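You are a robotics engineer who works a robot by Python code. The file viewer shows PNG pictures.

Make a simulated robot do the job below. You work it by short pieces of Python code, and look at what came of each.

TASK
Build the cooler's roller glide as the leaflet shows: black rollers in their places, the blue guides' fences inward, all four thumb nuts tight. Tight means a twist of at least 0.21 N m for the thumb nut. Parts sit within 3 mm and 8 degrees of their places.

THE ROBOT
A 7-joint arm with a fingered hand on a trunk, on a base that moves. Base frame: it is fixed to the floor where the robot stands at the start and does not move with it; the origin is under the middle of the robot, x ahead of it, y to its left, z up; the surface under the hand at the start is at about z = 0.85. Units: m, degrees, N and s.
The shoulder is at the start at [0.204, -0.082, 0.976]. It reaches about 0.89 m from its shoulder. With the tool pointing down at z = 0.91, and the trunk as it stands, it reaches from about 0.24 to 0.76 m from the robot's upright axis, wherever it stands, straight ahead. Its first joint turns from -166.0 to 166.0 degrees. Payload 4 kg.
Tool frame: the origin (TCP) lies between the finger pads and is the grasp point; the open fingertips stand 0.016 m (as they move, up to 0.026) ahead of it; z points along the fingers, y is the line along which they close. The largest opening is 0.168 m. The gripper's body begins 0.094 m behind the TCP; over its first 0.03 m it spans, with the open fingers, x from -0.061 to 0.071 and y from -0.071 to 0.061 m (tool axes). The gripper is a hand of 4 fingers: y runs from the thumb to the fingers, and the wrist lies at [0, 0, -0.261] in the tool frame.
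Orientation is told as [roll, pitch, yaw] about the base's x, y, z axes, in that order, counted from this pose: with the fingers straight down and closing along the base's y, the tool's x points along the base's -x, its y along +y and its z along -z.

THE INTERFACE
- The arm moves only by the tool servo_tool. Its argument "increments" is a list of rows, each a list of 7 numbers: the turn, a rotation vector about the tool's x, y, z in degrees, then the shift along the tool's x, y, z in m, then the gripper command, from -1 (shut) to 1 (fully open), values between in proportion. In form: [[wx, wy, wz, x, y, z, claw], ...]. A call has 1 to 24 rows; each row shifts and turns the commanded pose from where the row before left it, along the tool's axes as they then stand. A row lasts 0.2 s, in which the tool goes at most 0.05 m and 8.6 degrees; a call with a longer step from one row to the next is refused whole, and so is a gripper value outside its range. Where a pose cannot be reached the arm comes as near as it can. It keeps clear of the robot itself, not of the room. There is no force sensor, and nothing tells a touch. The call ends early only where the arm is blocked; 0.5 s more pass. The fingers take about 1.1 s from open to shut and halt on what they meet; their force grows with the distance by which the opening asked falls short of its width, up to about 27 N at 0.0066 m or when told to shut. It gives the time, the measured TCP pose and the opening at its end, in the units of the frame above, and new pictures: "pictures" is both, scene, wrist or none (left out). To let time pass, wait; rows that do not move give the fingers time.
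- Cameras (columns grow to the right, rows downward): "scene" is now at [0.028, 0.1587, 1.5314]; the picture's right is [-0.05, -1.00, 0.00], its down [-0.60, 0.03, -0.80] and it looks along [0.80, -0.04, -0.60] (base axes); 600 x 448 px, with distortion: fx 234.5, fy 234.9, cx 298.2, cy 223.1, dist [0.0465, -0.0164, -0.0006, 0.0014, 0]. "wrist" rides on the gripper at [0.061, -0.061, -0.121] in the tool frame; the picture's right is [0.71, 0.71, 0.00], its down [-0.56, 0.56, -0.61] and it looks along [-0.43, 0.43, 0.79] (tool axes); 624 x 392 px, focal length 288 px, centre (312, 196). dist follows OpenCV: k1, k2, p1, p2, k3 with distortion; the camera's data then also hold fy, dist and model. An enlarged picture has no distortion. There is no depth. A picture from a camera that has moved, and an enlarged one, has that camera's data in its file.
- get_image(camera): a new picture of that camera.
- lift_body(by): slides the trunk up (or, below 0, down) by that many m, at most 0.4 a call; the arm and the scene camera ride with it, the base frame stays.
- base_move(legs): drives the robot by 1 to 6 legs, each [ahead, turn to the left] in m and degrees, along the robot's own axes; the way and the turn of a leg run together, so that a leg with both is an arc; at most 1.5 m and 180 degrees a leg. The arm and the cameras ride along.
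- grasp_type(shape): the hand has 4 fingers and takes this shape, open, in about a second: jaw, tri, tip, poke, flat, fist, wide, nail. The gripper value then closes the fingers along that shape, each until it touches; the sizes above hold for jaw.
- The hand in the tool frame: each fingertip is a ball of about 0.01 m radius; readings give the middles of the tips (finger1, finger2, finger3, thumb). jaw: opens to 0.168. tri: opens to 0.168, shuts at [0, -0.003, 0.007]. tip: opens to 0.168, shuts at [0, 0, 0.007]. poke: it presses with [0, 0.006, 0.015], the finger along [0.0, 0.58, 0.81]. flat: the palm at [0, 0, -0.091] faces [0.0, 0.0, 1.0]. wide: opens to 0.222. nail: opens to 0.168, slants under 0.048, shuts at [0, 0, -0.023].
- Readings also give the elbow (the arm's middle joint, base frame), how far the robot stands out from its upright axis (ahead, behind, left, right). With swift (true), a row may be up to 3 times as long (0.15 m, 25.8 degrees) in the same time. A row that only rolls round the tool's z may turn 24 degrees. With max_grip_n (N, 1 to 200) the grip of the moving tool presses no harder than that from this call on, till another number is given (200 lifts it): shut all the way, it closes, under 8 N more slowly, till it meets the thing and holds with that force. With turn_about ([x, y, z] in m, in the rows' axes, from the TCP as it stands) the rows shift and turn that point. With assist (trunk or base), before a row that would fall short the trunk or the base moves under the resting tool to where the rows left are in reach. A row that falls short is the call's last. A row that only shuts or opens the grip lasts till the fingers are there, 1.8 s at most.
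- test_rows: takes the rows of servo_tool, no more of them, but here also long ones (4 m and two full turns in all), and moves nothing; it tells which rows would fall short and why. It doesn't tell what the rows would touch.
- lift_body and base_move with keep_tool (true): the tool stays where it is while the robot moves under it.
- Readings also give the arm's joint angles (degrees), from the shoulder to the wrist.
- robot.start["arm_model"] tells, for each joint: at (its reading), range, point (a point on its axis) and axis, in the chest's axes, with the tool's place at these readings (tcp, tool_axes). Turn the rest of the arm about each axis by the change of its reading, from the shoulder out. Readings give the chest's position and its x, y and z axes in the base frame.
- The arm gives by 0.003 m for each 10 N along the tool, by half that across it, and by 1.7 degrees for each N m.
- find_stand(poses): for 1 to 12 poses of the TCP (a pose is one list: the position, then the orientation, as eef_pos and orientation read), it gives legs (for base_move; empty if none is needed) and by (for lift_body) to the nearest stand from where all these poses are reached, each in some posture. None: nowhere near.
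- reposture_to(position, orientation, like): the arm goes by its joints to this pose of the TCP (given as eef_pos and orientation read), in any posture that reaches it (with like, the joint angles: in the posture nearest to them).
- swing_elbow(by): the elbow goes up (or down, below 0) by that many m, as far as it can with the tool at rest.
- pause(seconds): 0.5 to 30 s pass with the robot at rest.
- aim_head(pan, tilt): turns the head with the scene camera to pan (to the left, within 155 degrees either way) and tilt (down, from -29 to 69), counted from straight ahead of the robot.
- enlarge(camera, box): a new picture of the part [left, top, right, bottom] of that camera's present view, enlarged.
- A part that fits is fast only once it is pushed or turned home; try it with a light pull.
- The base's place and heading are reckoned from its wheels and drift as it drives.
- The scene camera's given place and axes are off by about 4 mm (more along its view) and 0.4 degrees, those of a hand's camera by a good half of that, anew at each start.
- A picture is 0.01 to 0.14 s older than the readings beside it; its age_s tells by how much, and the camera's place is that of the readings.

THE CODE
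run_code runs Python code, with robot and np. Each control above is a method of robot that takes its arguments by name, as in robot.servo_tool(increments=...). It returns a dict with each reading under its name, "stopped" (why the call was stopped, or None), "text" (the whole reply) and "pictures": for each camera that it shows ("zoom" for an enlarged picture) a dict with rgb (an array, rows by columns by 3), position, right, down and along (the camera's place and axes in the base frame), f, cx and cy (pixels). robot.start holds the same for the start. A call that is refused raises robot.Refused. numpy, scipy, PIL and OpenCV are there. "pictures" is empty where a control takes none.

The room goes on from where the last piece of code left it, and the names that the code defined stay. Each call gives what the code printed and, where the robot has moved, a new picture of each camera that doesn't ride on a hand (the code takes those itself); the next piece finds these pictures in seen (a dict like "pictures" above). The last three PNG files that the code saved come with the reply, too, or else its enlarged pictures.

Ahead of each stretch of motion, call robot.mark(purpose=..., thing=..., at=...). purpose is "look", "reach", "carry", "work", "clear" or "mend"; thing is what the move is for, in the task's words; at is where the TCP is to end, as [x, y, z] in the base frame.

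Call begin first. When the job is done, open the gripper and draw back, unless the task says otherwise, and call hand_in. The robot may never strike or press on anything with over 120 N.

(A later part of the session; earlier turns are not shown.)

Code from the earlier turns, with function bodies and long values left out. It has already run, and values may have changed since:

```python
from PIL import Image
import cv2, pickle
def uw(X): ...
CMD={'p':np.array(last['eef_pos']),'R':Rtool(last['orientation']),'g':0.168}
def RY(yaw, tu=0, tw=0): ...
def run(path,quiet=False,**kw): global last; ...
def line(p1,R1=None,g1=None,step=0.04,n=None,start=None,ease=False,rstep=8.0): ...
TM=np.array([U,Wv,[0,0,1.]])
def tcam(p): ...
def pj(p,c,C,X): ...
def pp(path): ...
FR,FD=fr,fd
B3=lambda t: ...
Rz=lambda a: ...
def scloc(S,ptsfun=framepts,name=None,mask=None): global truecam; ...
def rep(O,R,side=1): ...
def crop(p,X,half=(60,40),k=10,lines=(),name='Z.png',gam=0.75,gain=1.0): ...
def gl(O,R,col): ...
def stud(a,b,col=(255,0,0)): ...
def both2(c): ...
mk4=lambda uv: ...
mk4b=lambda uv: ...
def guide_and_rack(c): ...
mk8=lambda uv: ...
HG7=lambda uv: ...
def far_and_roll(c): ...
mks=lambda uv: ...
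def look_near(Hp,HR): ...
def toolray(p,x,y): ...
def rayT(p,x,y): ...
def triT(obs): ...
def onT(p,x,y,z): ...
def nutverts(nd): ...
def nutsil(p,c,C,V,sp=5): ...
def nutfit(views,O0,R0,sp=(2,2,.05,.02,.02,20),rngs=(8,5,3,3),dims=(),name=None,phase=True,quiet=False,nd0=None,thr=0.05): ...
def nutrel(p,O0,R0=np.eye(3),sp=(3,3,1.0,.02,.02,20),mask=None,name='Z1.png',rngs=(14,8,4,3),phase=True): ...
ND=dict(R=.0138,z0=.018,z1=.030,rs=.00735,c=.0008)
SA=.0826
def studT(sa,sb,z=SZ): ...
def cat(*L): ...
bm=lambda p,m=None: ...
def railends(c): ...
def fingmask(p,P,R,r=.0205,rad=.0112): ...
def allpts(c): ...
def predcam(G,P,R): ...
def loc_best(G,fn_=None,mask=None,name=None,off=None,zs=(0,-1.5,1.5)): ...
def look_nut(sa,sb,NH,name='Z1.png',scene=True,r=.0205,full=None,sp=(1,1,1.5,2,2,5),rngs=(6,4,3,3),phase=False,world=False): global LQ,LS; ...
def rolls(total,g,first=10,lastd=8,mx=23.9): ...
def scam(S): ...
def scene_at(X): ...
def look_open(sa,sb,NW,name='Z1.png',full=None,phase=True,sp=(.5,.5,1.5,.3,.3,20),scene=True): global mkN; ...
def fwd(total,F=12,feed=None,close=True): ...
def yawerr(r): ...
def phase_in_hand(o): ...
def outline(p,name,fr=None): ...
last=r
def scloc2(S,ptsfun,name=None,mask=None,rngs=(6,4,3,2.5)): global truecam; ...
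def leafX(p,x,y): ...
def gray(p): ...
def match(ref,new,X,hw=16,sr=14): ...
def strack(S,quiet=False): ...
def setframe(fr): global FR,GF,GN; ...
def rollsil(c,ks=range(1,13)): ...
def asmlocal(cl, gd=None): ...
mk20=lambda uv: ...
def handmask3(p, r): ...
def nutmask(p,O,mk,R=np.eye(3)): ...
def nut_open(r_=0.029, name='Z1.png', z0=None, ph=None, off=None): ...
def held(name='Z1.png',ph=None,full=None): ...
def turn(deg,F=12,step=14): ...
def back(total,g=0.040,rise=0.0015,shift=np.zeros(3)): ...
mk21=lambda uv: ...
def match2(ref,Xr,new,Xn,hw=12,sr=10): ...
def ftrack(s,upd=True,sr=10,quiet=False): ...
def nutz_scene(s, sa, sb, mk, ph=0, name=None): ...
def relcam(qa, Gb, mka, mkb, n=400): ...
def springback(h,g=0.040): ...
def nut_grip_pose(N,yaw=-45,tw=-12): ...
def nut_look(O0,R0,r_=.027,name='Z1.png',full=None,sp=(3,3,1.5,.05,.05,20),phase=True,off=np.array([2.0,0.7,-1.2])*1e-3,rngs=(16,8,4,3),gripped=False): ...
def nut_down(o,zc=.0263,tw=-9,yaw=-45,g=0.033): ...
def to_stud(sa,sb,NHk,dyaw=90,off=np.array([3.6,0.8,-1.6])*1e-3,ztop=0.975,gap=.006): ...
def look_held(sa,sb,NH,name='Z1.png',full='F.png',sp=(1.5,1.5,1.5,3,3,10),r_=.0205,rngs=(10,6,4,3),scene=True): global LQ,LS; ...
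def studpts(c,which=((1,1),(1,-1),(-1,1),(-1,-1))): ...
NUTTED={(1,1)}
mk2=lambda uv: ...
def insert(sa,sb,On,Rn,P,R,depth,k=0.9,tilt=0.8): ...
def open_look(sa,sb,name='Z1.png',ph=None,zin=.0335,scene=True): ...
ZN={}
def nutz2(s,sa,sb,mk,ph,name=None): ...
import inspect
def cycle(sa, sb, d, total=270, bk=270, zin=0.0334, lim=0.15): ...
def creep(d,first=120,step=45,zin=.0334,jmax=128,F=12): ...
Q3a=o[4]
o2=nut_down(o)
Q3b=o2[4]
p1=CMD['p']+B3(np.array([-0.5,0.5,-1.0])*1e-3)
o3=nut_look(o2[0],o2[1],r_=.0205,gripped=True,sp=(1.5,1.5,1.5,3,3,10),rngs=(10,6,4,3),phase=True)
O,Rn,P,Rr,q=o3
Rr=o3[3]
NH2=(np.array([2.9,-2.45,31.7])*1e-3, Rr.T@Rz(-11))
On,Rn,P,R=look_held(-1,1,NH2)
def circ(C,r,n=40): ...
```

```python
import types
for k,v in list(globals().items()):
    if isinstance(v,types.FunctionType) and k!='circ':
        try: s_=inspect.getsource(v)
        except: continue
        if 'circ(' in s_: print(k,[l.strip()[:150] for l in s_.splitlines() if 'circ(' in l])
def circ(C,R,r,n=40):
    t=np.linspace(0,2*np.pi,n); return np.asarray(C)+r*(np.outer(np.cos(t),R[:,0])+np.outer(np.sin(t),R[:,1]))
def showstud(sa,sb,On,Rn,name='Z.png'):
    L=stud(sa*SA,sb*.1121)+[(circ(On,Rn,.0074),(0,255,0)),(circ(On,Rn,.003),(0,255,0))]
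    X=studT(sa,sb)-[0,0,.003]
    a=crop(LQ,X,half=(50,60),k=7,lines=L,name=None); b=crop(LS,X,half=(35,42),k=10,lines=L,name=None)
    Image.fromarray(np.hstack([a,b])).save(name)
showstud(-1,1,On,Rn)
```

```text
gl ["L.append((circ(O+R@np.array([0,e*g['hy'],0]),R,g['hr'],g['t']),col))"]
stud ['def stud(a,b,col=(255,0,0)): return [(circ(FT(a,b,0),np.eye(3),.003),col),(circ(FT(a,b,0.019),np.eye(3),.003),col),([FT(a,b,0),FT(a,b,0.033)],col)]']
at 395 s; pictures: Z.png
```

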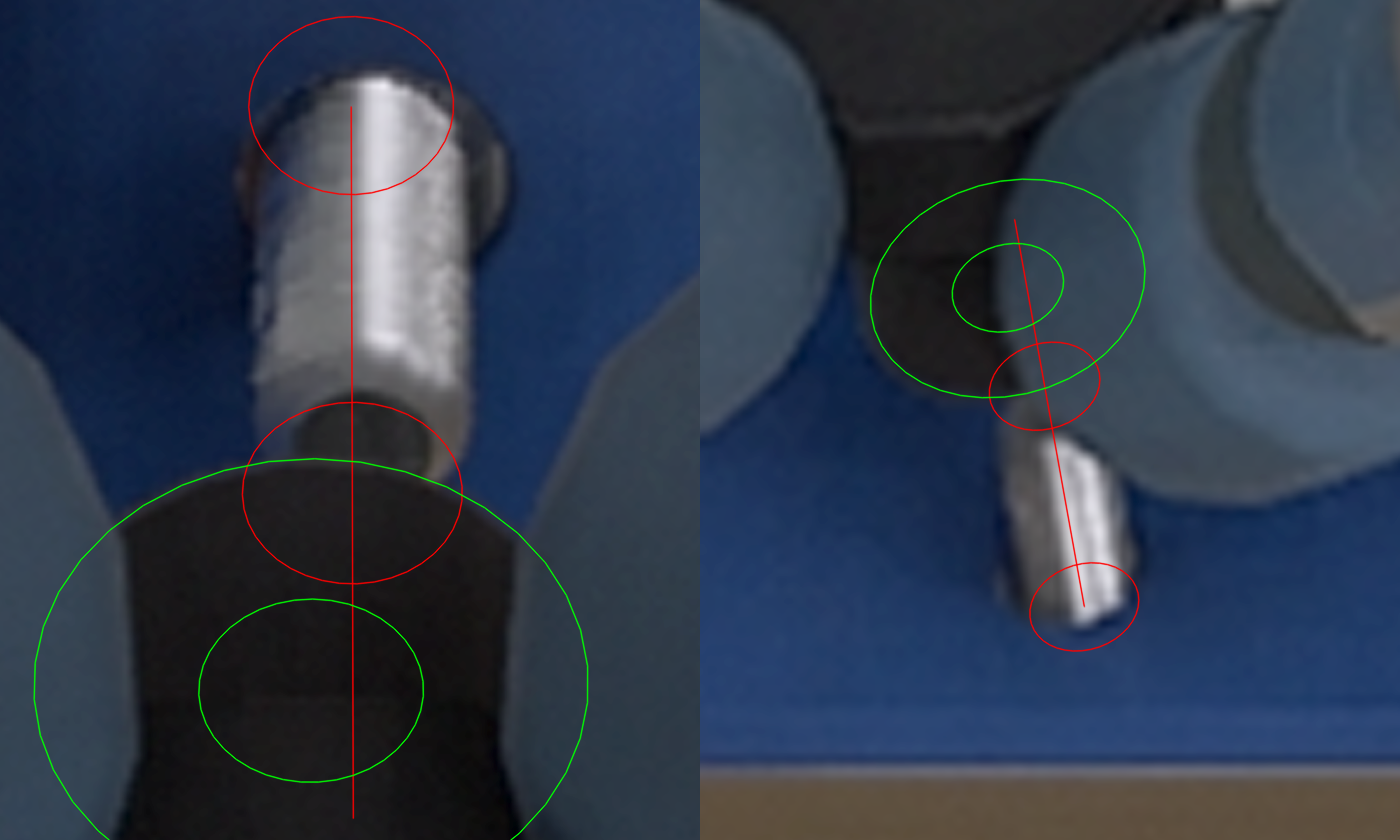

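```python
On2=On+np.array([0.28,0.25,0])*1e-3
r=insert(-1,1,On2,Rn,P,R,0.004,k=0.95)
NH2b=(R.T@(On-P),R.T@Rn)
On,Rn,P,R=look_held(-1,1,NH2b,full=None); showstud(-1,1,On,Rn)
```

```text
t 396.2 uwz [638.7 568.8 933.5] rot(u,w,z) [ 7.99  0.43 44.65] err mm [ 0.9  1.1 -0. ] deg [-0.11 -0.03 -0.28] open 0.0241 stop None
   q [15.7, -56.7, 27.5, 84.6, -13.3, 62.2, -80.4] tips [[0.0205, 0.0002, 0.0061], [-0.0002, 0.0194, 0.0069], [-0.0201, 0.0004, 0.0064], [0.0001, -0.0204, 0.0064]] chest z 1.0492
locate: corr [ 1.1   0.3  -0.89  0.1   1.05  0.13] inl 94 / 125  TCP [640.95 568.53 932.96] rot [ 7.99  0.49 44.65]  -cmd [ 3.17  0.81 -0.58]
scene nudge [-0.1  -0.32] 2
nut: O [640.63 570.84 900.97] axis [-0.003  0.009  1.   ] shift [ 0.04  0.14 -0.31 -0.66 -0.21 -0.44] sd [0.21 0.16 0.18 0.6  0.52 1.84] inl [(28, 32), (19, 19)] sc 0.43
stem end - stud top [-0.39  0.07 -4.41] axis [-0.003  0.009  1.   ] in hand [ 1.55 -1.5  32.  ]
at 396 s; pictures: scene, Z1.png, Z.png
```

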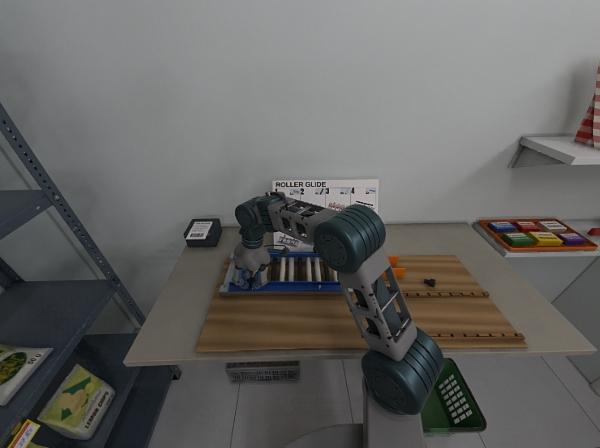

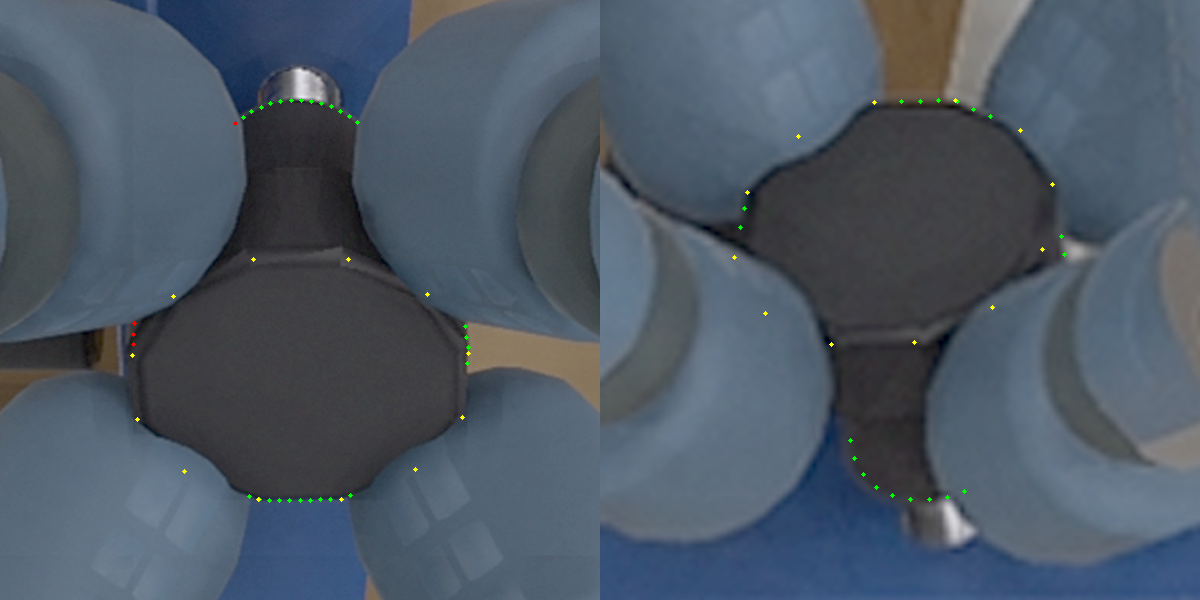

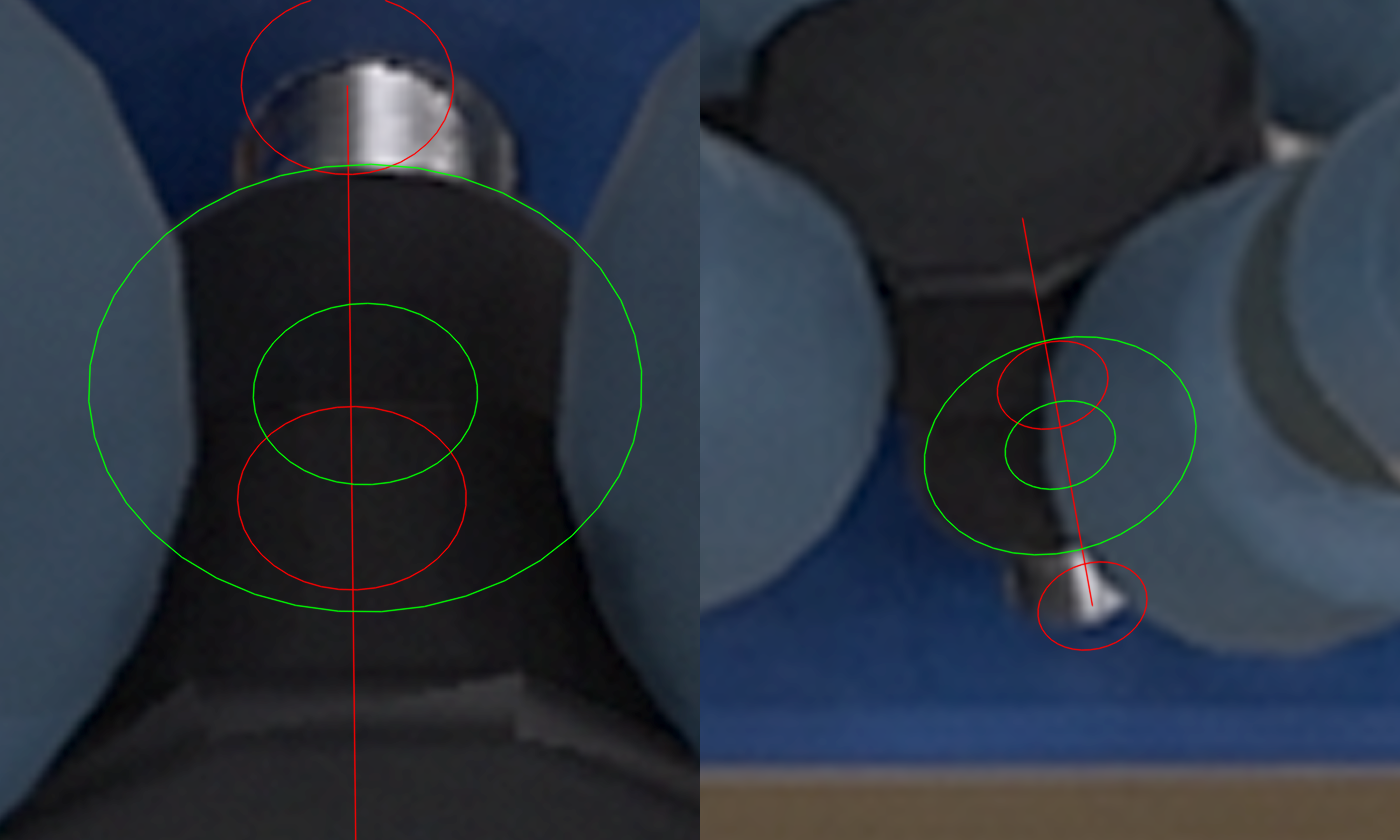

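```python
ph=np.degrees(np.arctan2(Rn[1,0],Rn[0,0])); print('phase',ph)
p0=CMD['p'].copy(); R0=CMD['R']
path=[(p0-[0,0,z_],R0,0.0) for z_ in (.002,.0045,.0062)]+[(p0-[0,0,.0062],R0,0.040)]
off=P-TM@p0; tgt=B3(np.r_[On[:2],FR[3]+.0087+.0334]-off); yw=90+((ph)%30-15)
path+=line(tgt,RY(yw),0.040,start=path[-1],n=7)
pp(path); r=run(path,max_grip_n=12)
NUTTED.add((-1,1)); ZN[(-1,1)]=.0085
o=open_look(-1,1); TURNED=0
```

```text
phase 74.6972338916386
11 rows
[[638. 638. 638. 638. 638. 638. 638. 638. 638. 638. 637.]
 [568. 568. 568. 568. 568. 568. 569. 569. 569. 570. 570.]
 [932. 929. 927. 927. 928. 928. 928. 928. 929. 929. 929.]]
t 399.5 uwz [638.9 571.6 929.3] rot(u,w,z) [-0.1  0.4 89.5] err mm [1.5 1.6 0. ] deg [-0.1  0.4 -0.2] open 0.0417 stop None
   q [13.4, -59.7, 32.1, 77.5, -0.4, 70.7, -131.7] tips [[0.0295, 0.0001, 0.0053], [-0.0001, 0.0301, 0.0065], [-0.0299, -0.0001, 0.0063], [-0.0003, -0.029, 0.0061]] chest z 1.0492
nut: O [639.33 569.85 894.4 ] axis [0.001 0.003 1.   ] shift [-0.33 -0.68 -0.16 -0.16  0.06 15.7 ] sd [0.11 0.1  0.21 0.19 0.2  0.74] inl [(98, 101)] sc 0.33
nut - TCP [ -0.33  -0.68 -33.66] phase 15.7
nut: O [641.02 571.1  894.87] axis [0. 0. 1.] shift [-0.    0.33 -0.21 -0.    0.    0.21] sd [0.02 0.29 0.52 0.02 0.02 2.9 ] inl [(20, 20)] sc 0.33
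scene shift px [ 0.13 -0.32] 2 stem over rail 8.29
at 399 s; pictures: scene, Z1.png, Z2.png
```

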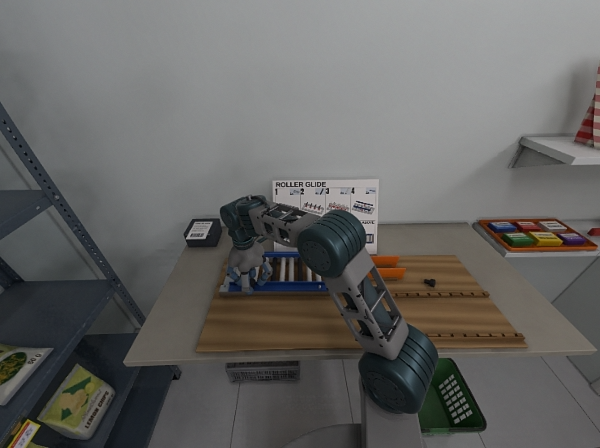

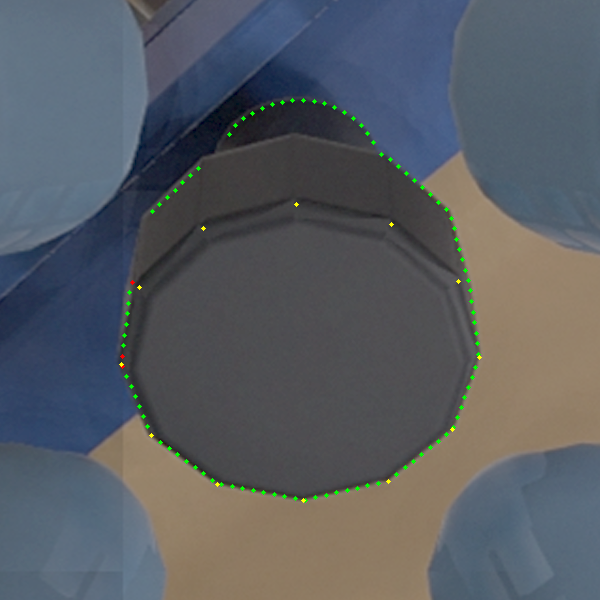

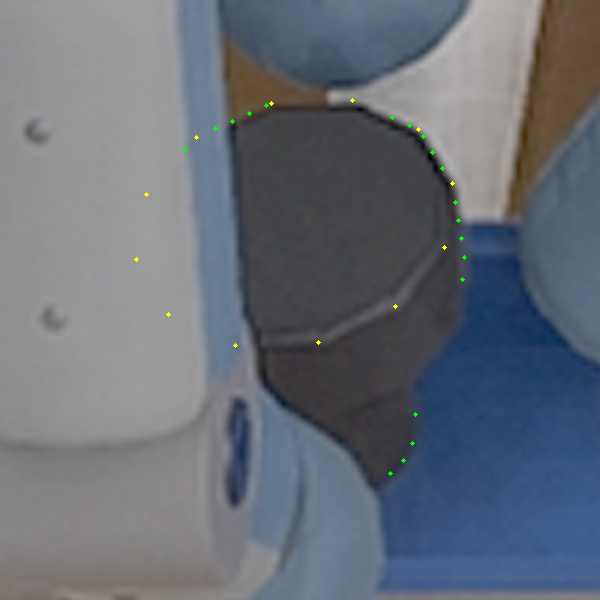

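```python
print(last["joints allow a turn about the tool's z of"])
robot.mark(purpose='work',thing='thumb nut',at=[float(x) for x in CMD['p']-[0,0,.004]])
def first(sa,sb,d,total=270,bk=270):
    p1=CMD['p']+B3(np.array([d[0],d[1],0]))*(0.8 if np.hypot(d[0],d[1])>0.0007 else 0); R0=CMD['R']
    path=[(p1,R0,0.0)] if np.linalg.norm(p1-CMD['p'])<1e-6 else [(p1,R0,CMD['g']),(p1,R0,0.0)]
    rest=total-8; n=int(np.ceil((rest-10)/23.9)); a=np.cumsum([8]+[(rest-10)/n]*n+[10])
    path+=[(p1-[0,0,.0015],R0@Rz(x),0.0) for x in a]
    r=run(path,quiet=True,max_grip_n=12); ye=yawerr(r); print('yaw err',ye,'j7',r['joint angles'][6],'opening',r['opening'])
    if ye>0.15: print('resistance'); return None
    r=back(bk,shift=np.array([0,0,.0007])); print('back',yawerr(r),r['joint angles'][6])
    return open_look(sa,sb)
o=first(-1,1,o[1]); TURNED+=270
```

```text
[310.0, -40.0]
yaw err -0.5 j7 133.8 opening 0.0234
back -0.1 -131.8
nut: O [639.32 569.93 893.36] axis [0.    0.003 1.   ] shift [ -0.08  -0.06  -0.4   -0.18   0.   -11.46] sd [0.11 0.11 0.2  0.19 0.2  0.74] inl [(101, 105)] sc 0.37
nut - TCP [ -0.08  -0.06 -33.9 ] phase -11.5
nut: O [641.02 571.06 894.15] axis [-0.  0.  1.] shift [-0.    0.28 -0.72 -0.   -0.    0.01] sd [0.02 0.3  0.56 0.02 0.02 2.89] inl [(16, 17)] sc 0.22
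scene shift px [ 0.11 -0.31] 2 stem over rail 7.57
at 407 s; pictures: scene, Z1.png, Z2.png
```

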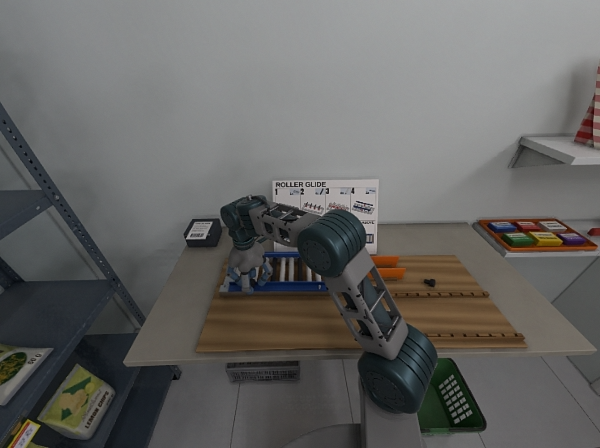

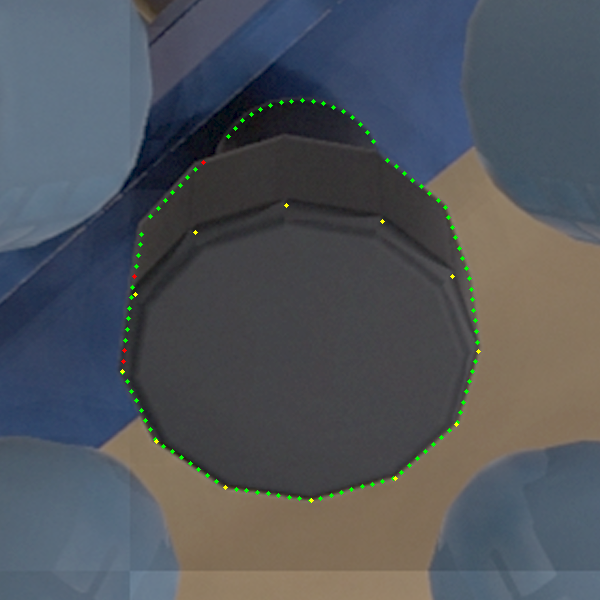

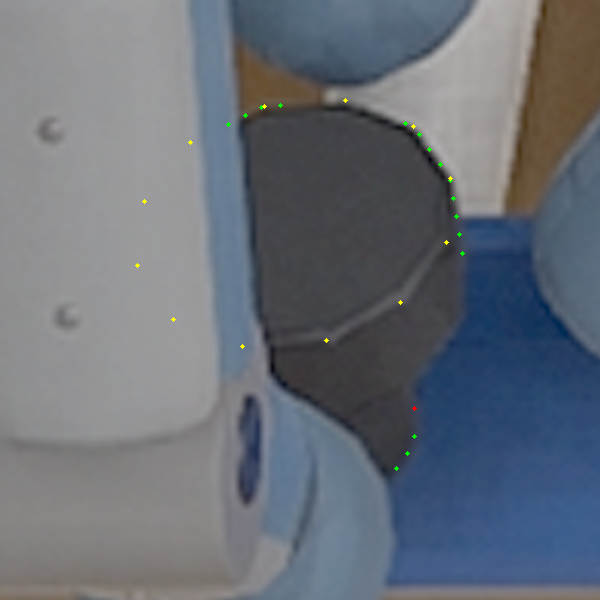

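```python
for i in range(2):
    o=cycle(-1,1,o[1]); TURNED+=270
    if o is None or np.hypot(*o[1][:2])>0.002 or abs(o[1][2]+.0334)>0.0018: break
print(TURNED,np.round(uw(CMD['p'])*1000,1))
```

```text
yaw err -0.5 j7 133.7 opening 0.0225
back -0.1 -131.9
nut: O [639.4  570.44 893.26] axis [-0.     0.003  1.   ] shift [  0.01   0.46   0.75  -0.15  -0.02 -10.83] sd [0.11 0.11 0.2  0.2  0.2  0.79] inl [(100, 103)] sc 0.37
nut - TCP [  0.01   0.46 -32.75] phase -10.8
nut: O [641.02 570.95 893.42] axis [-0.  0.  1.] shift [-0.    0.17 -0.73 -0.   -0.    0.14] sd [0.02 0.32 0.57 0.02 0.02 2.88] inl [(15, 17)] sc 0.43
scene shift px [-0.21  0.36] 2 stem over rail 6.84
yaw err -0.2 j7 134.2 opening 0.0213
back -0.1 -131.1
nut: O [638.82 570.39 891.57] axis [-0.     0.003  1.   ] shift [-0.58  0.4  -0.84 -0.18 -0.02 -9.34] sd [0.11 0.11 0.22 0.2  0.2  0.76] inl [(95, 103)] sc 0.45
nut - TCP [ -0.58   0.4  -34.34] phase -9.3
nut: O [641.02 570.92 892.49] axis [-0.  0.  1.] shift [-0.    0.14 -0.93 -0.   -0.    0.15] sd [0.02 0.32 0.55 0.02 0.02 2.88] inl [(16, 17)] sc 0.28
scene shift px [-0.19 -0.21] 2 stem over rail 5.91
810 [637.2 569.5 927.1]
at 423 s; pictures: scene, Z1.png, Z2.png
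```

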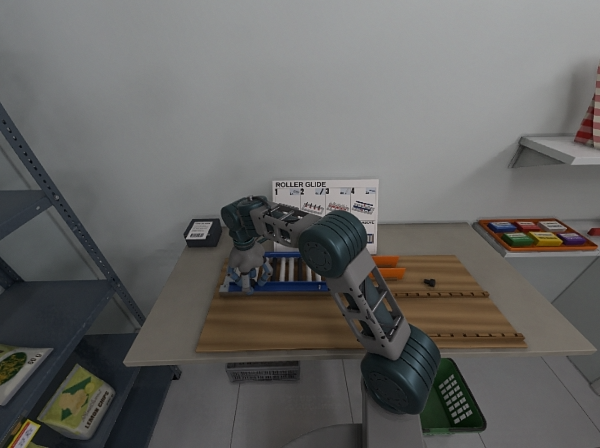

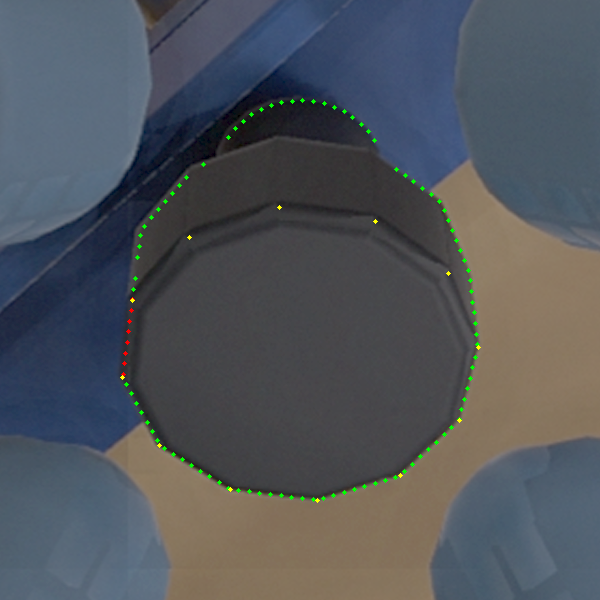

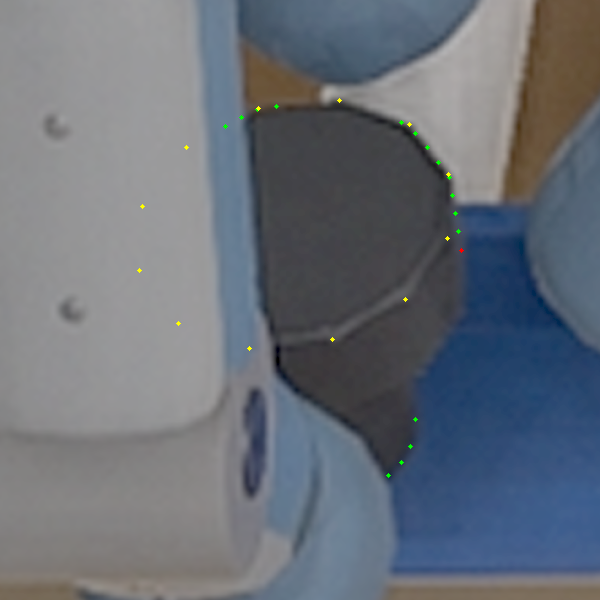

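```python
def damp(d,k=0.5,zin=.0334): return np.array([d[0],d[1],-zin+(d[2]+zin)*k])
for i in range(2):
    o=cycle(-1,1,damp(o[1])); TURNED+=270
    if o is None or np.hypot(*o[1][:2])>0.002 or abs(o[1][2]+.0334)>0.0018 or o[3]<.0050: break
print(TURNED,np.round(uw(CMD['p'])*1000,1))
```

```text
yaw err -0.8 j7 134.6 opening 0.0219
back -0.2 -131.5
nut: O [638.93 569.13 890.39] axis [-0.002  0.005  1.   ] shift [ 0.   -1.18 -0.8  -0.29 -0.09 -8.51] sd [0.11 0.12 0.22 0.21 0.2  0.81] inl [(90, 98)] sc 0.49
nut - TCP [  0.    -1.18 -34.3 ] phase -8.5
nut: O [641.02 571.07 891.8 ] axis [-0.  0.  1.] shift [-0.    0.29 -0.69 -0.   -0.    0.41] sd [0.02 0.3  0.57 0.02 0.02 2.84] inl [(17, 19)] sc 0.44
scene shift px [-0.31  0.11] 2 stem over rail 5.22
yaw err -0.6 j7 134.2 opening 0.0216
back 0.0 -131.7
nut: O [639.33 569.61 889.86] axis [-0.002  0.004  1.   ] shift [ 0.4   0.24 -0.13 -0.25 -0.14 -8.03] sd [0.11 0.11 0.21 0.2  0.2  0.76] inl [(94, 101)] sc 0.46
nut - TCP [  0.4    0.24 -33.63] phase -8.0
nut: O [641.02 571.09 891.01] axis [-0.  0.  1.] shift [-0.    0.32 -0.79 -0.   -0.    0.29] sd [0.02 0.32 0.6  0.02 0.02 2.86] inl [(15, 17)] sc 0.53
scene shift px [-0.32 -0.06] 2 stem over rail 4.43
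1350 [636.7 568.9 924.7]
at 439 s; pictures: scene, Z1.png, Z2.png
```

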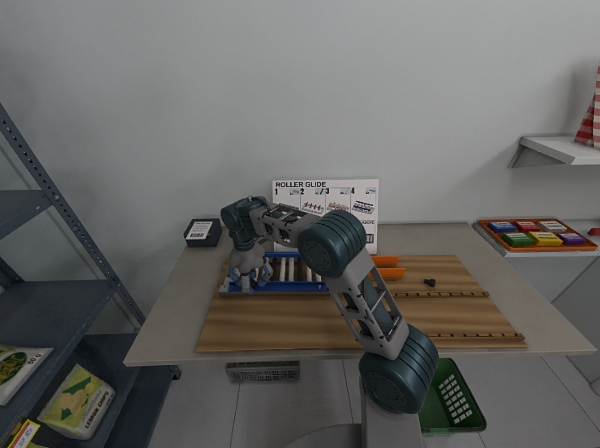

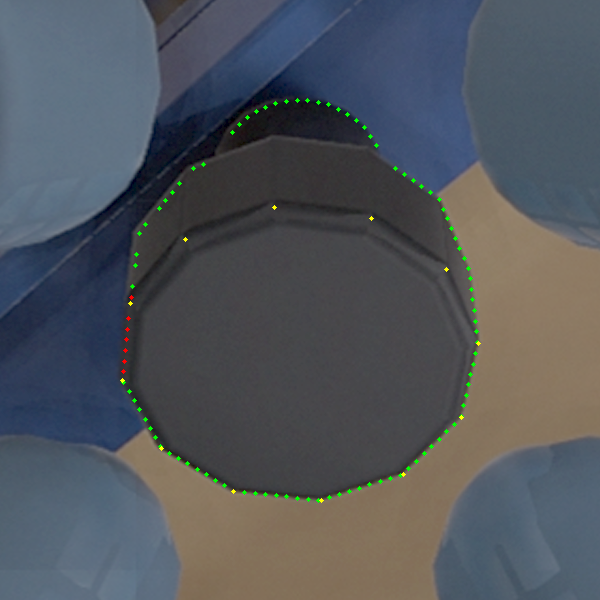

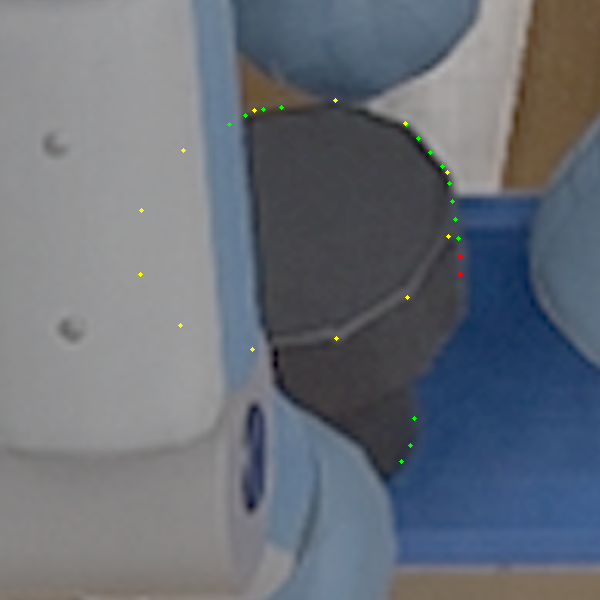

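```python
done,r=creep(damp(o[1]),first=90,jmax=135); TURNED+=done
h=held()
```

```text
90 -0.5 -42.5 0.0234
135 -0.7 2.7 0.0234
180 -0.3 45.8 0.0237
225 0.4 89.9 0.0227
locate: corr [ 0.77  0.86  0.01 -0.21 -0.77  1.29] inl 121 / 152  TCP [639.91 570.2  924.77] rot [  -0.15    0.1  -134.83]  -cmd [3.17 1.33 0.33]
nut - TCP [  0.39  -0.09 -33.37] nut phase to hand 4.8 hand yaw -134.83 cmd -135.3 read -134.9
at 446 s; pictures: scene, Z1.png
```

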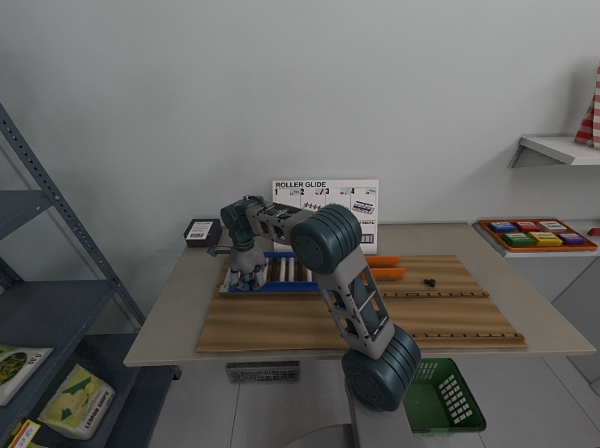

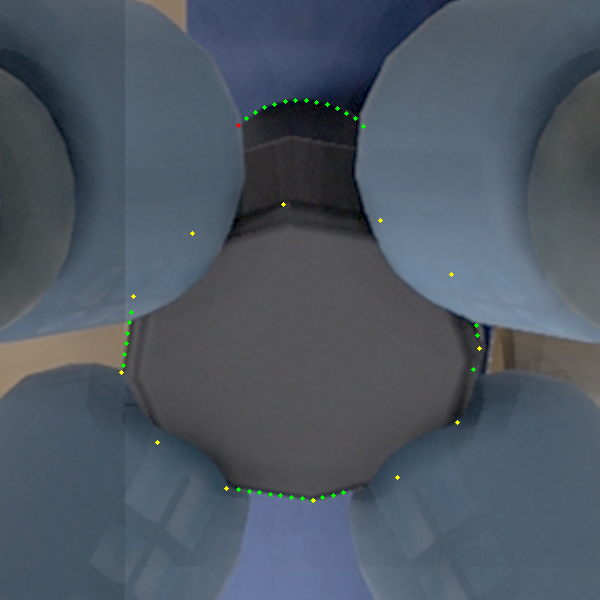

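```python
r=turn(20,F=22,step=6); print(yawerr(r),r['joint angles'][6],r['opening'])
h=held()
if yawerr(r)>=0.45: G,d,Rn=springback(h)
```

```text
1.0 109.1 0.0232
locate: corr [ 1.23  1.26 -0.1  -0.28  0.97  2.34] inl 174 / 205  TCP [640.24 570.52 924.69] rot [   0.08    0.32 -154.17]  -cmd [3.5  1.66 0.25]
nut - TCP [  0.43  -0.1  -33.13] nut phase to hand 10.6 hand yaw -154.17 cmd -155.3 read -154.3
locate: corr [ 1.23  1.26 -0.1  -0.28  0.97  2.34] inl 174 / 205  TCP [640.24 570.52 924.69] rot [   0.08    0.32 -154.17]  -cmd [3.5  1.66 0.25]
yaw read 1.0 -> -0.3 j7 109.1 -> 110.4
nut: O [639.14 569.15 889.73] axis [ 0.001 -0.002  1.   ] shift [ 0.2  -0.21 -0.01  0.12  0.03 -6.79] sd [0.08 0.13 0.21 0.2  0.18 0.76] inl [(96, 104)] sc 0.4
nut - TCP [  0.2   -0.21 -33.51] phase -6.8
locate: corr [ 1.32  1.19  0.17 -0.01  0.39  1.57] inl 160 / 196  TCP [640.33 570.51 924.91] rot [   0.1     0.29 -155.51]  -cmd [3.6  1.64 0.48]
moved [0.09 0.01 0.21] turned [ 0.025 -0.047 -1.348] n 169 rms 0.07
twist held: 0.79 N m
at 448 s; pictures: scene, Z1.png
```

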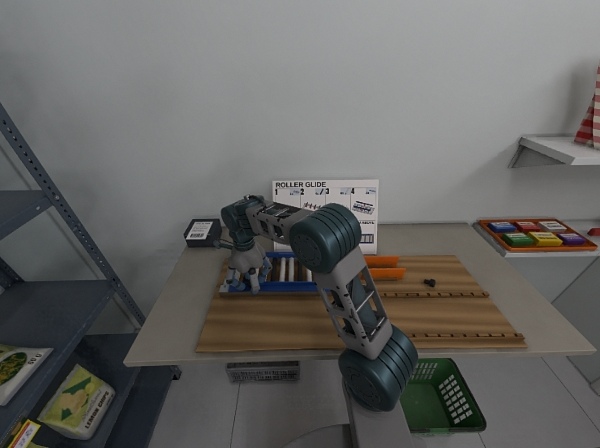

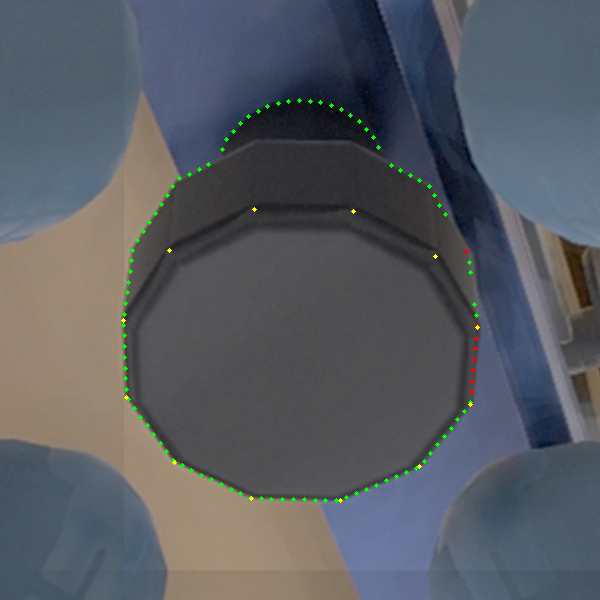

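```python
O3=np.array([.674,-.030,.867]); ax=np.array([-.61*np.cos(np.radians(19)),-.79*np.cos(np.radians(19)),np.sin(np.radians(19))]); ax/=np.linalg.norm(ax)
def frame_z(ax):
    x=np.cross([0,0,1.],ax); x/=np.linalg.norm(x); return np.c_[x,np.cross(ax,x),ax]
R3=frame_z(ax)
s3=scene_at(O3+ax*.015)
Oa,Ra=nutfit([(s3,None)],O3,R3,sp=(4,4,.5,3,10,20),name='Z1.png',rngs=(16,8,4,3),thr=.04)
Ob,Rb=nutfit([(Q3a,None)],Oa,Ra,sp=(4,4,.5,3,10,20),name='Z2.png',rngs=(16,8,4,3),thr=.04)
Oc,Rc=nutfit([(s3,None),(Q3a,None)],Ob,Rb,sp=(4,4,2,5,10,20),name='Z3.png',rngs=(16,8,4,3),thr=.04)
print(np.degrees(np.arcsin(Rc[2,2])), np.degrees(np.arctan2(Rc[1,2],Rc[0,2])), (Oc+nutverts(ND)@Rc.T)[:,2].min())
```

```text
nut: O [674.58 -30.47 867.07] axis [-0.624 -0.714  0.316] shift [ 0.58 -0.47  0.07 -6.01 -8.25 -4.29] sd [0.46 0.41 0.49 1.9  1.68 3.79] inl [(64, 64)] sc 0.22
nut: O [677.28 -30.35 866.1 ] axis [-0.64  -0.696  0.326] shift [ 2.7   0.12 -0.98 -3.32 -2.86 -8.28] sd [0.28 0.38 0.35 0.49 0.43 1.31] inl [(115, 119)] sc 0.27
nut: O [678.07 -31.46 865.06] axis [-0.643 -0.69   0.331] shift [ 0.79 -1.11 -1.04 -0.97 -0.55 -2.9 ] sd [0.31 0.43 0.39 0.51 0.41 1.52] inl [(3, 47), (118, 118)] sc 0.74
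19.342464646201652 -132.98162852169384 0.8582220440255671
at 448 s; pictures: Z1.png, Z2.png, Z3.png
```

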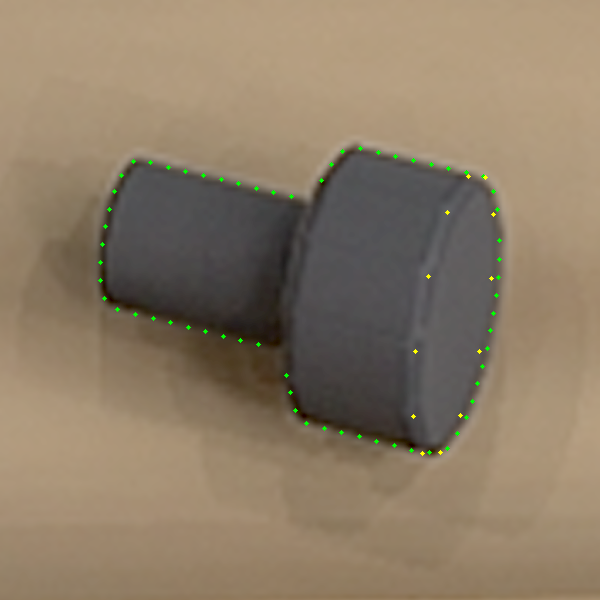

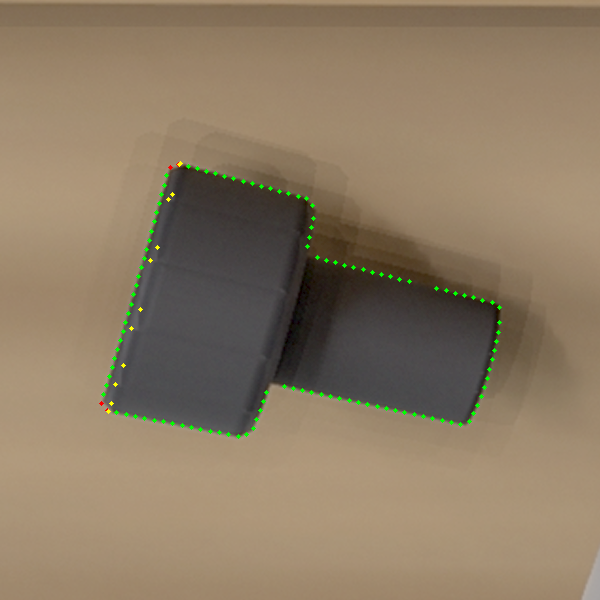

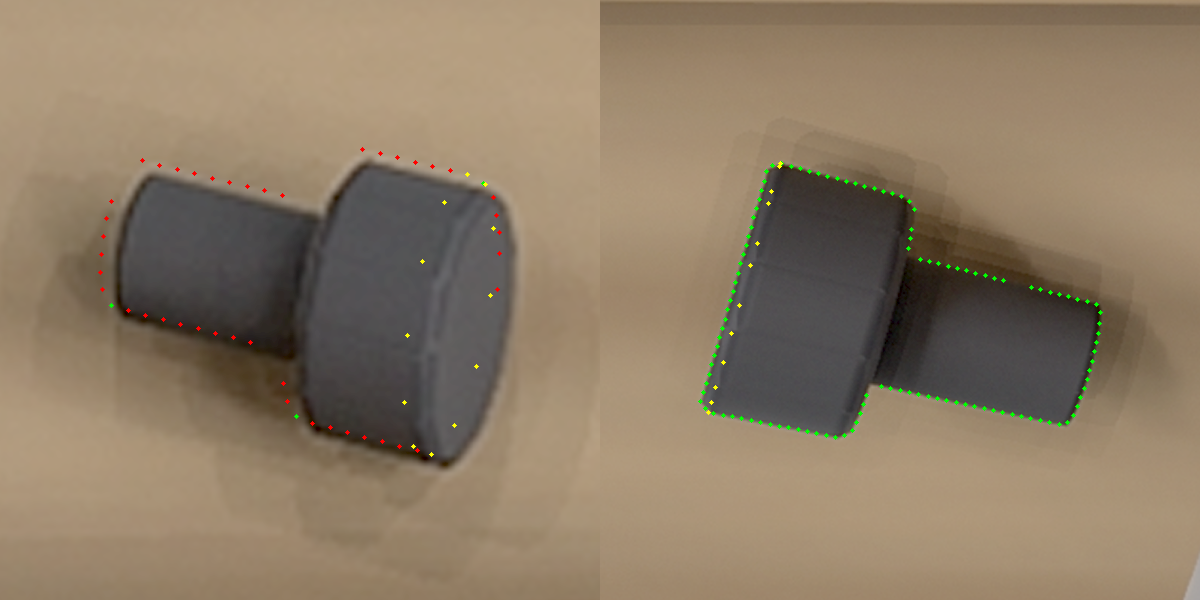

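```python
X=np.array([.635,-.035,.865])
print(Q3a['rgb'].shape,Q3b['rgb'].shape)
a=crop(Q3a,X,half=(200,140),k=4,name='Z1.png',gam=.6)
c,C=tcam(Q3a); print(pj(Q3a,c,C,X),c)
s3=scene_at(X); c2,C2=tcam(s3); print(pj(s3,c2,C2,X),s3['rgb'].shape)
Image.fromarray(cv2.resize(s3['rgb'],None,fx=3,fy=3,interpolation=cv2.INTER_CUBIC)).save('Z2.png')
```

```text
(1056, 1996, 3) (1056, 1996, 3)
[156.2817 334.6406] [0.5471 0.125  1.0246]
[317.1944 227.39  ] (447, 600, 3)
at 448 s; pictures: Z1.png, Z2.png
```

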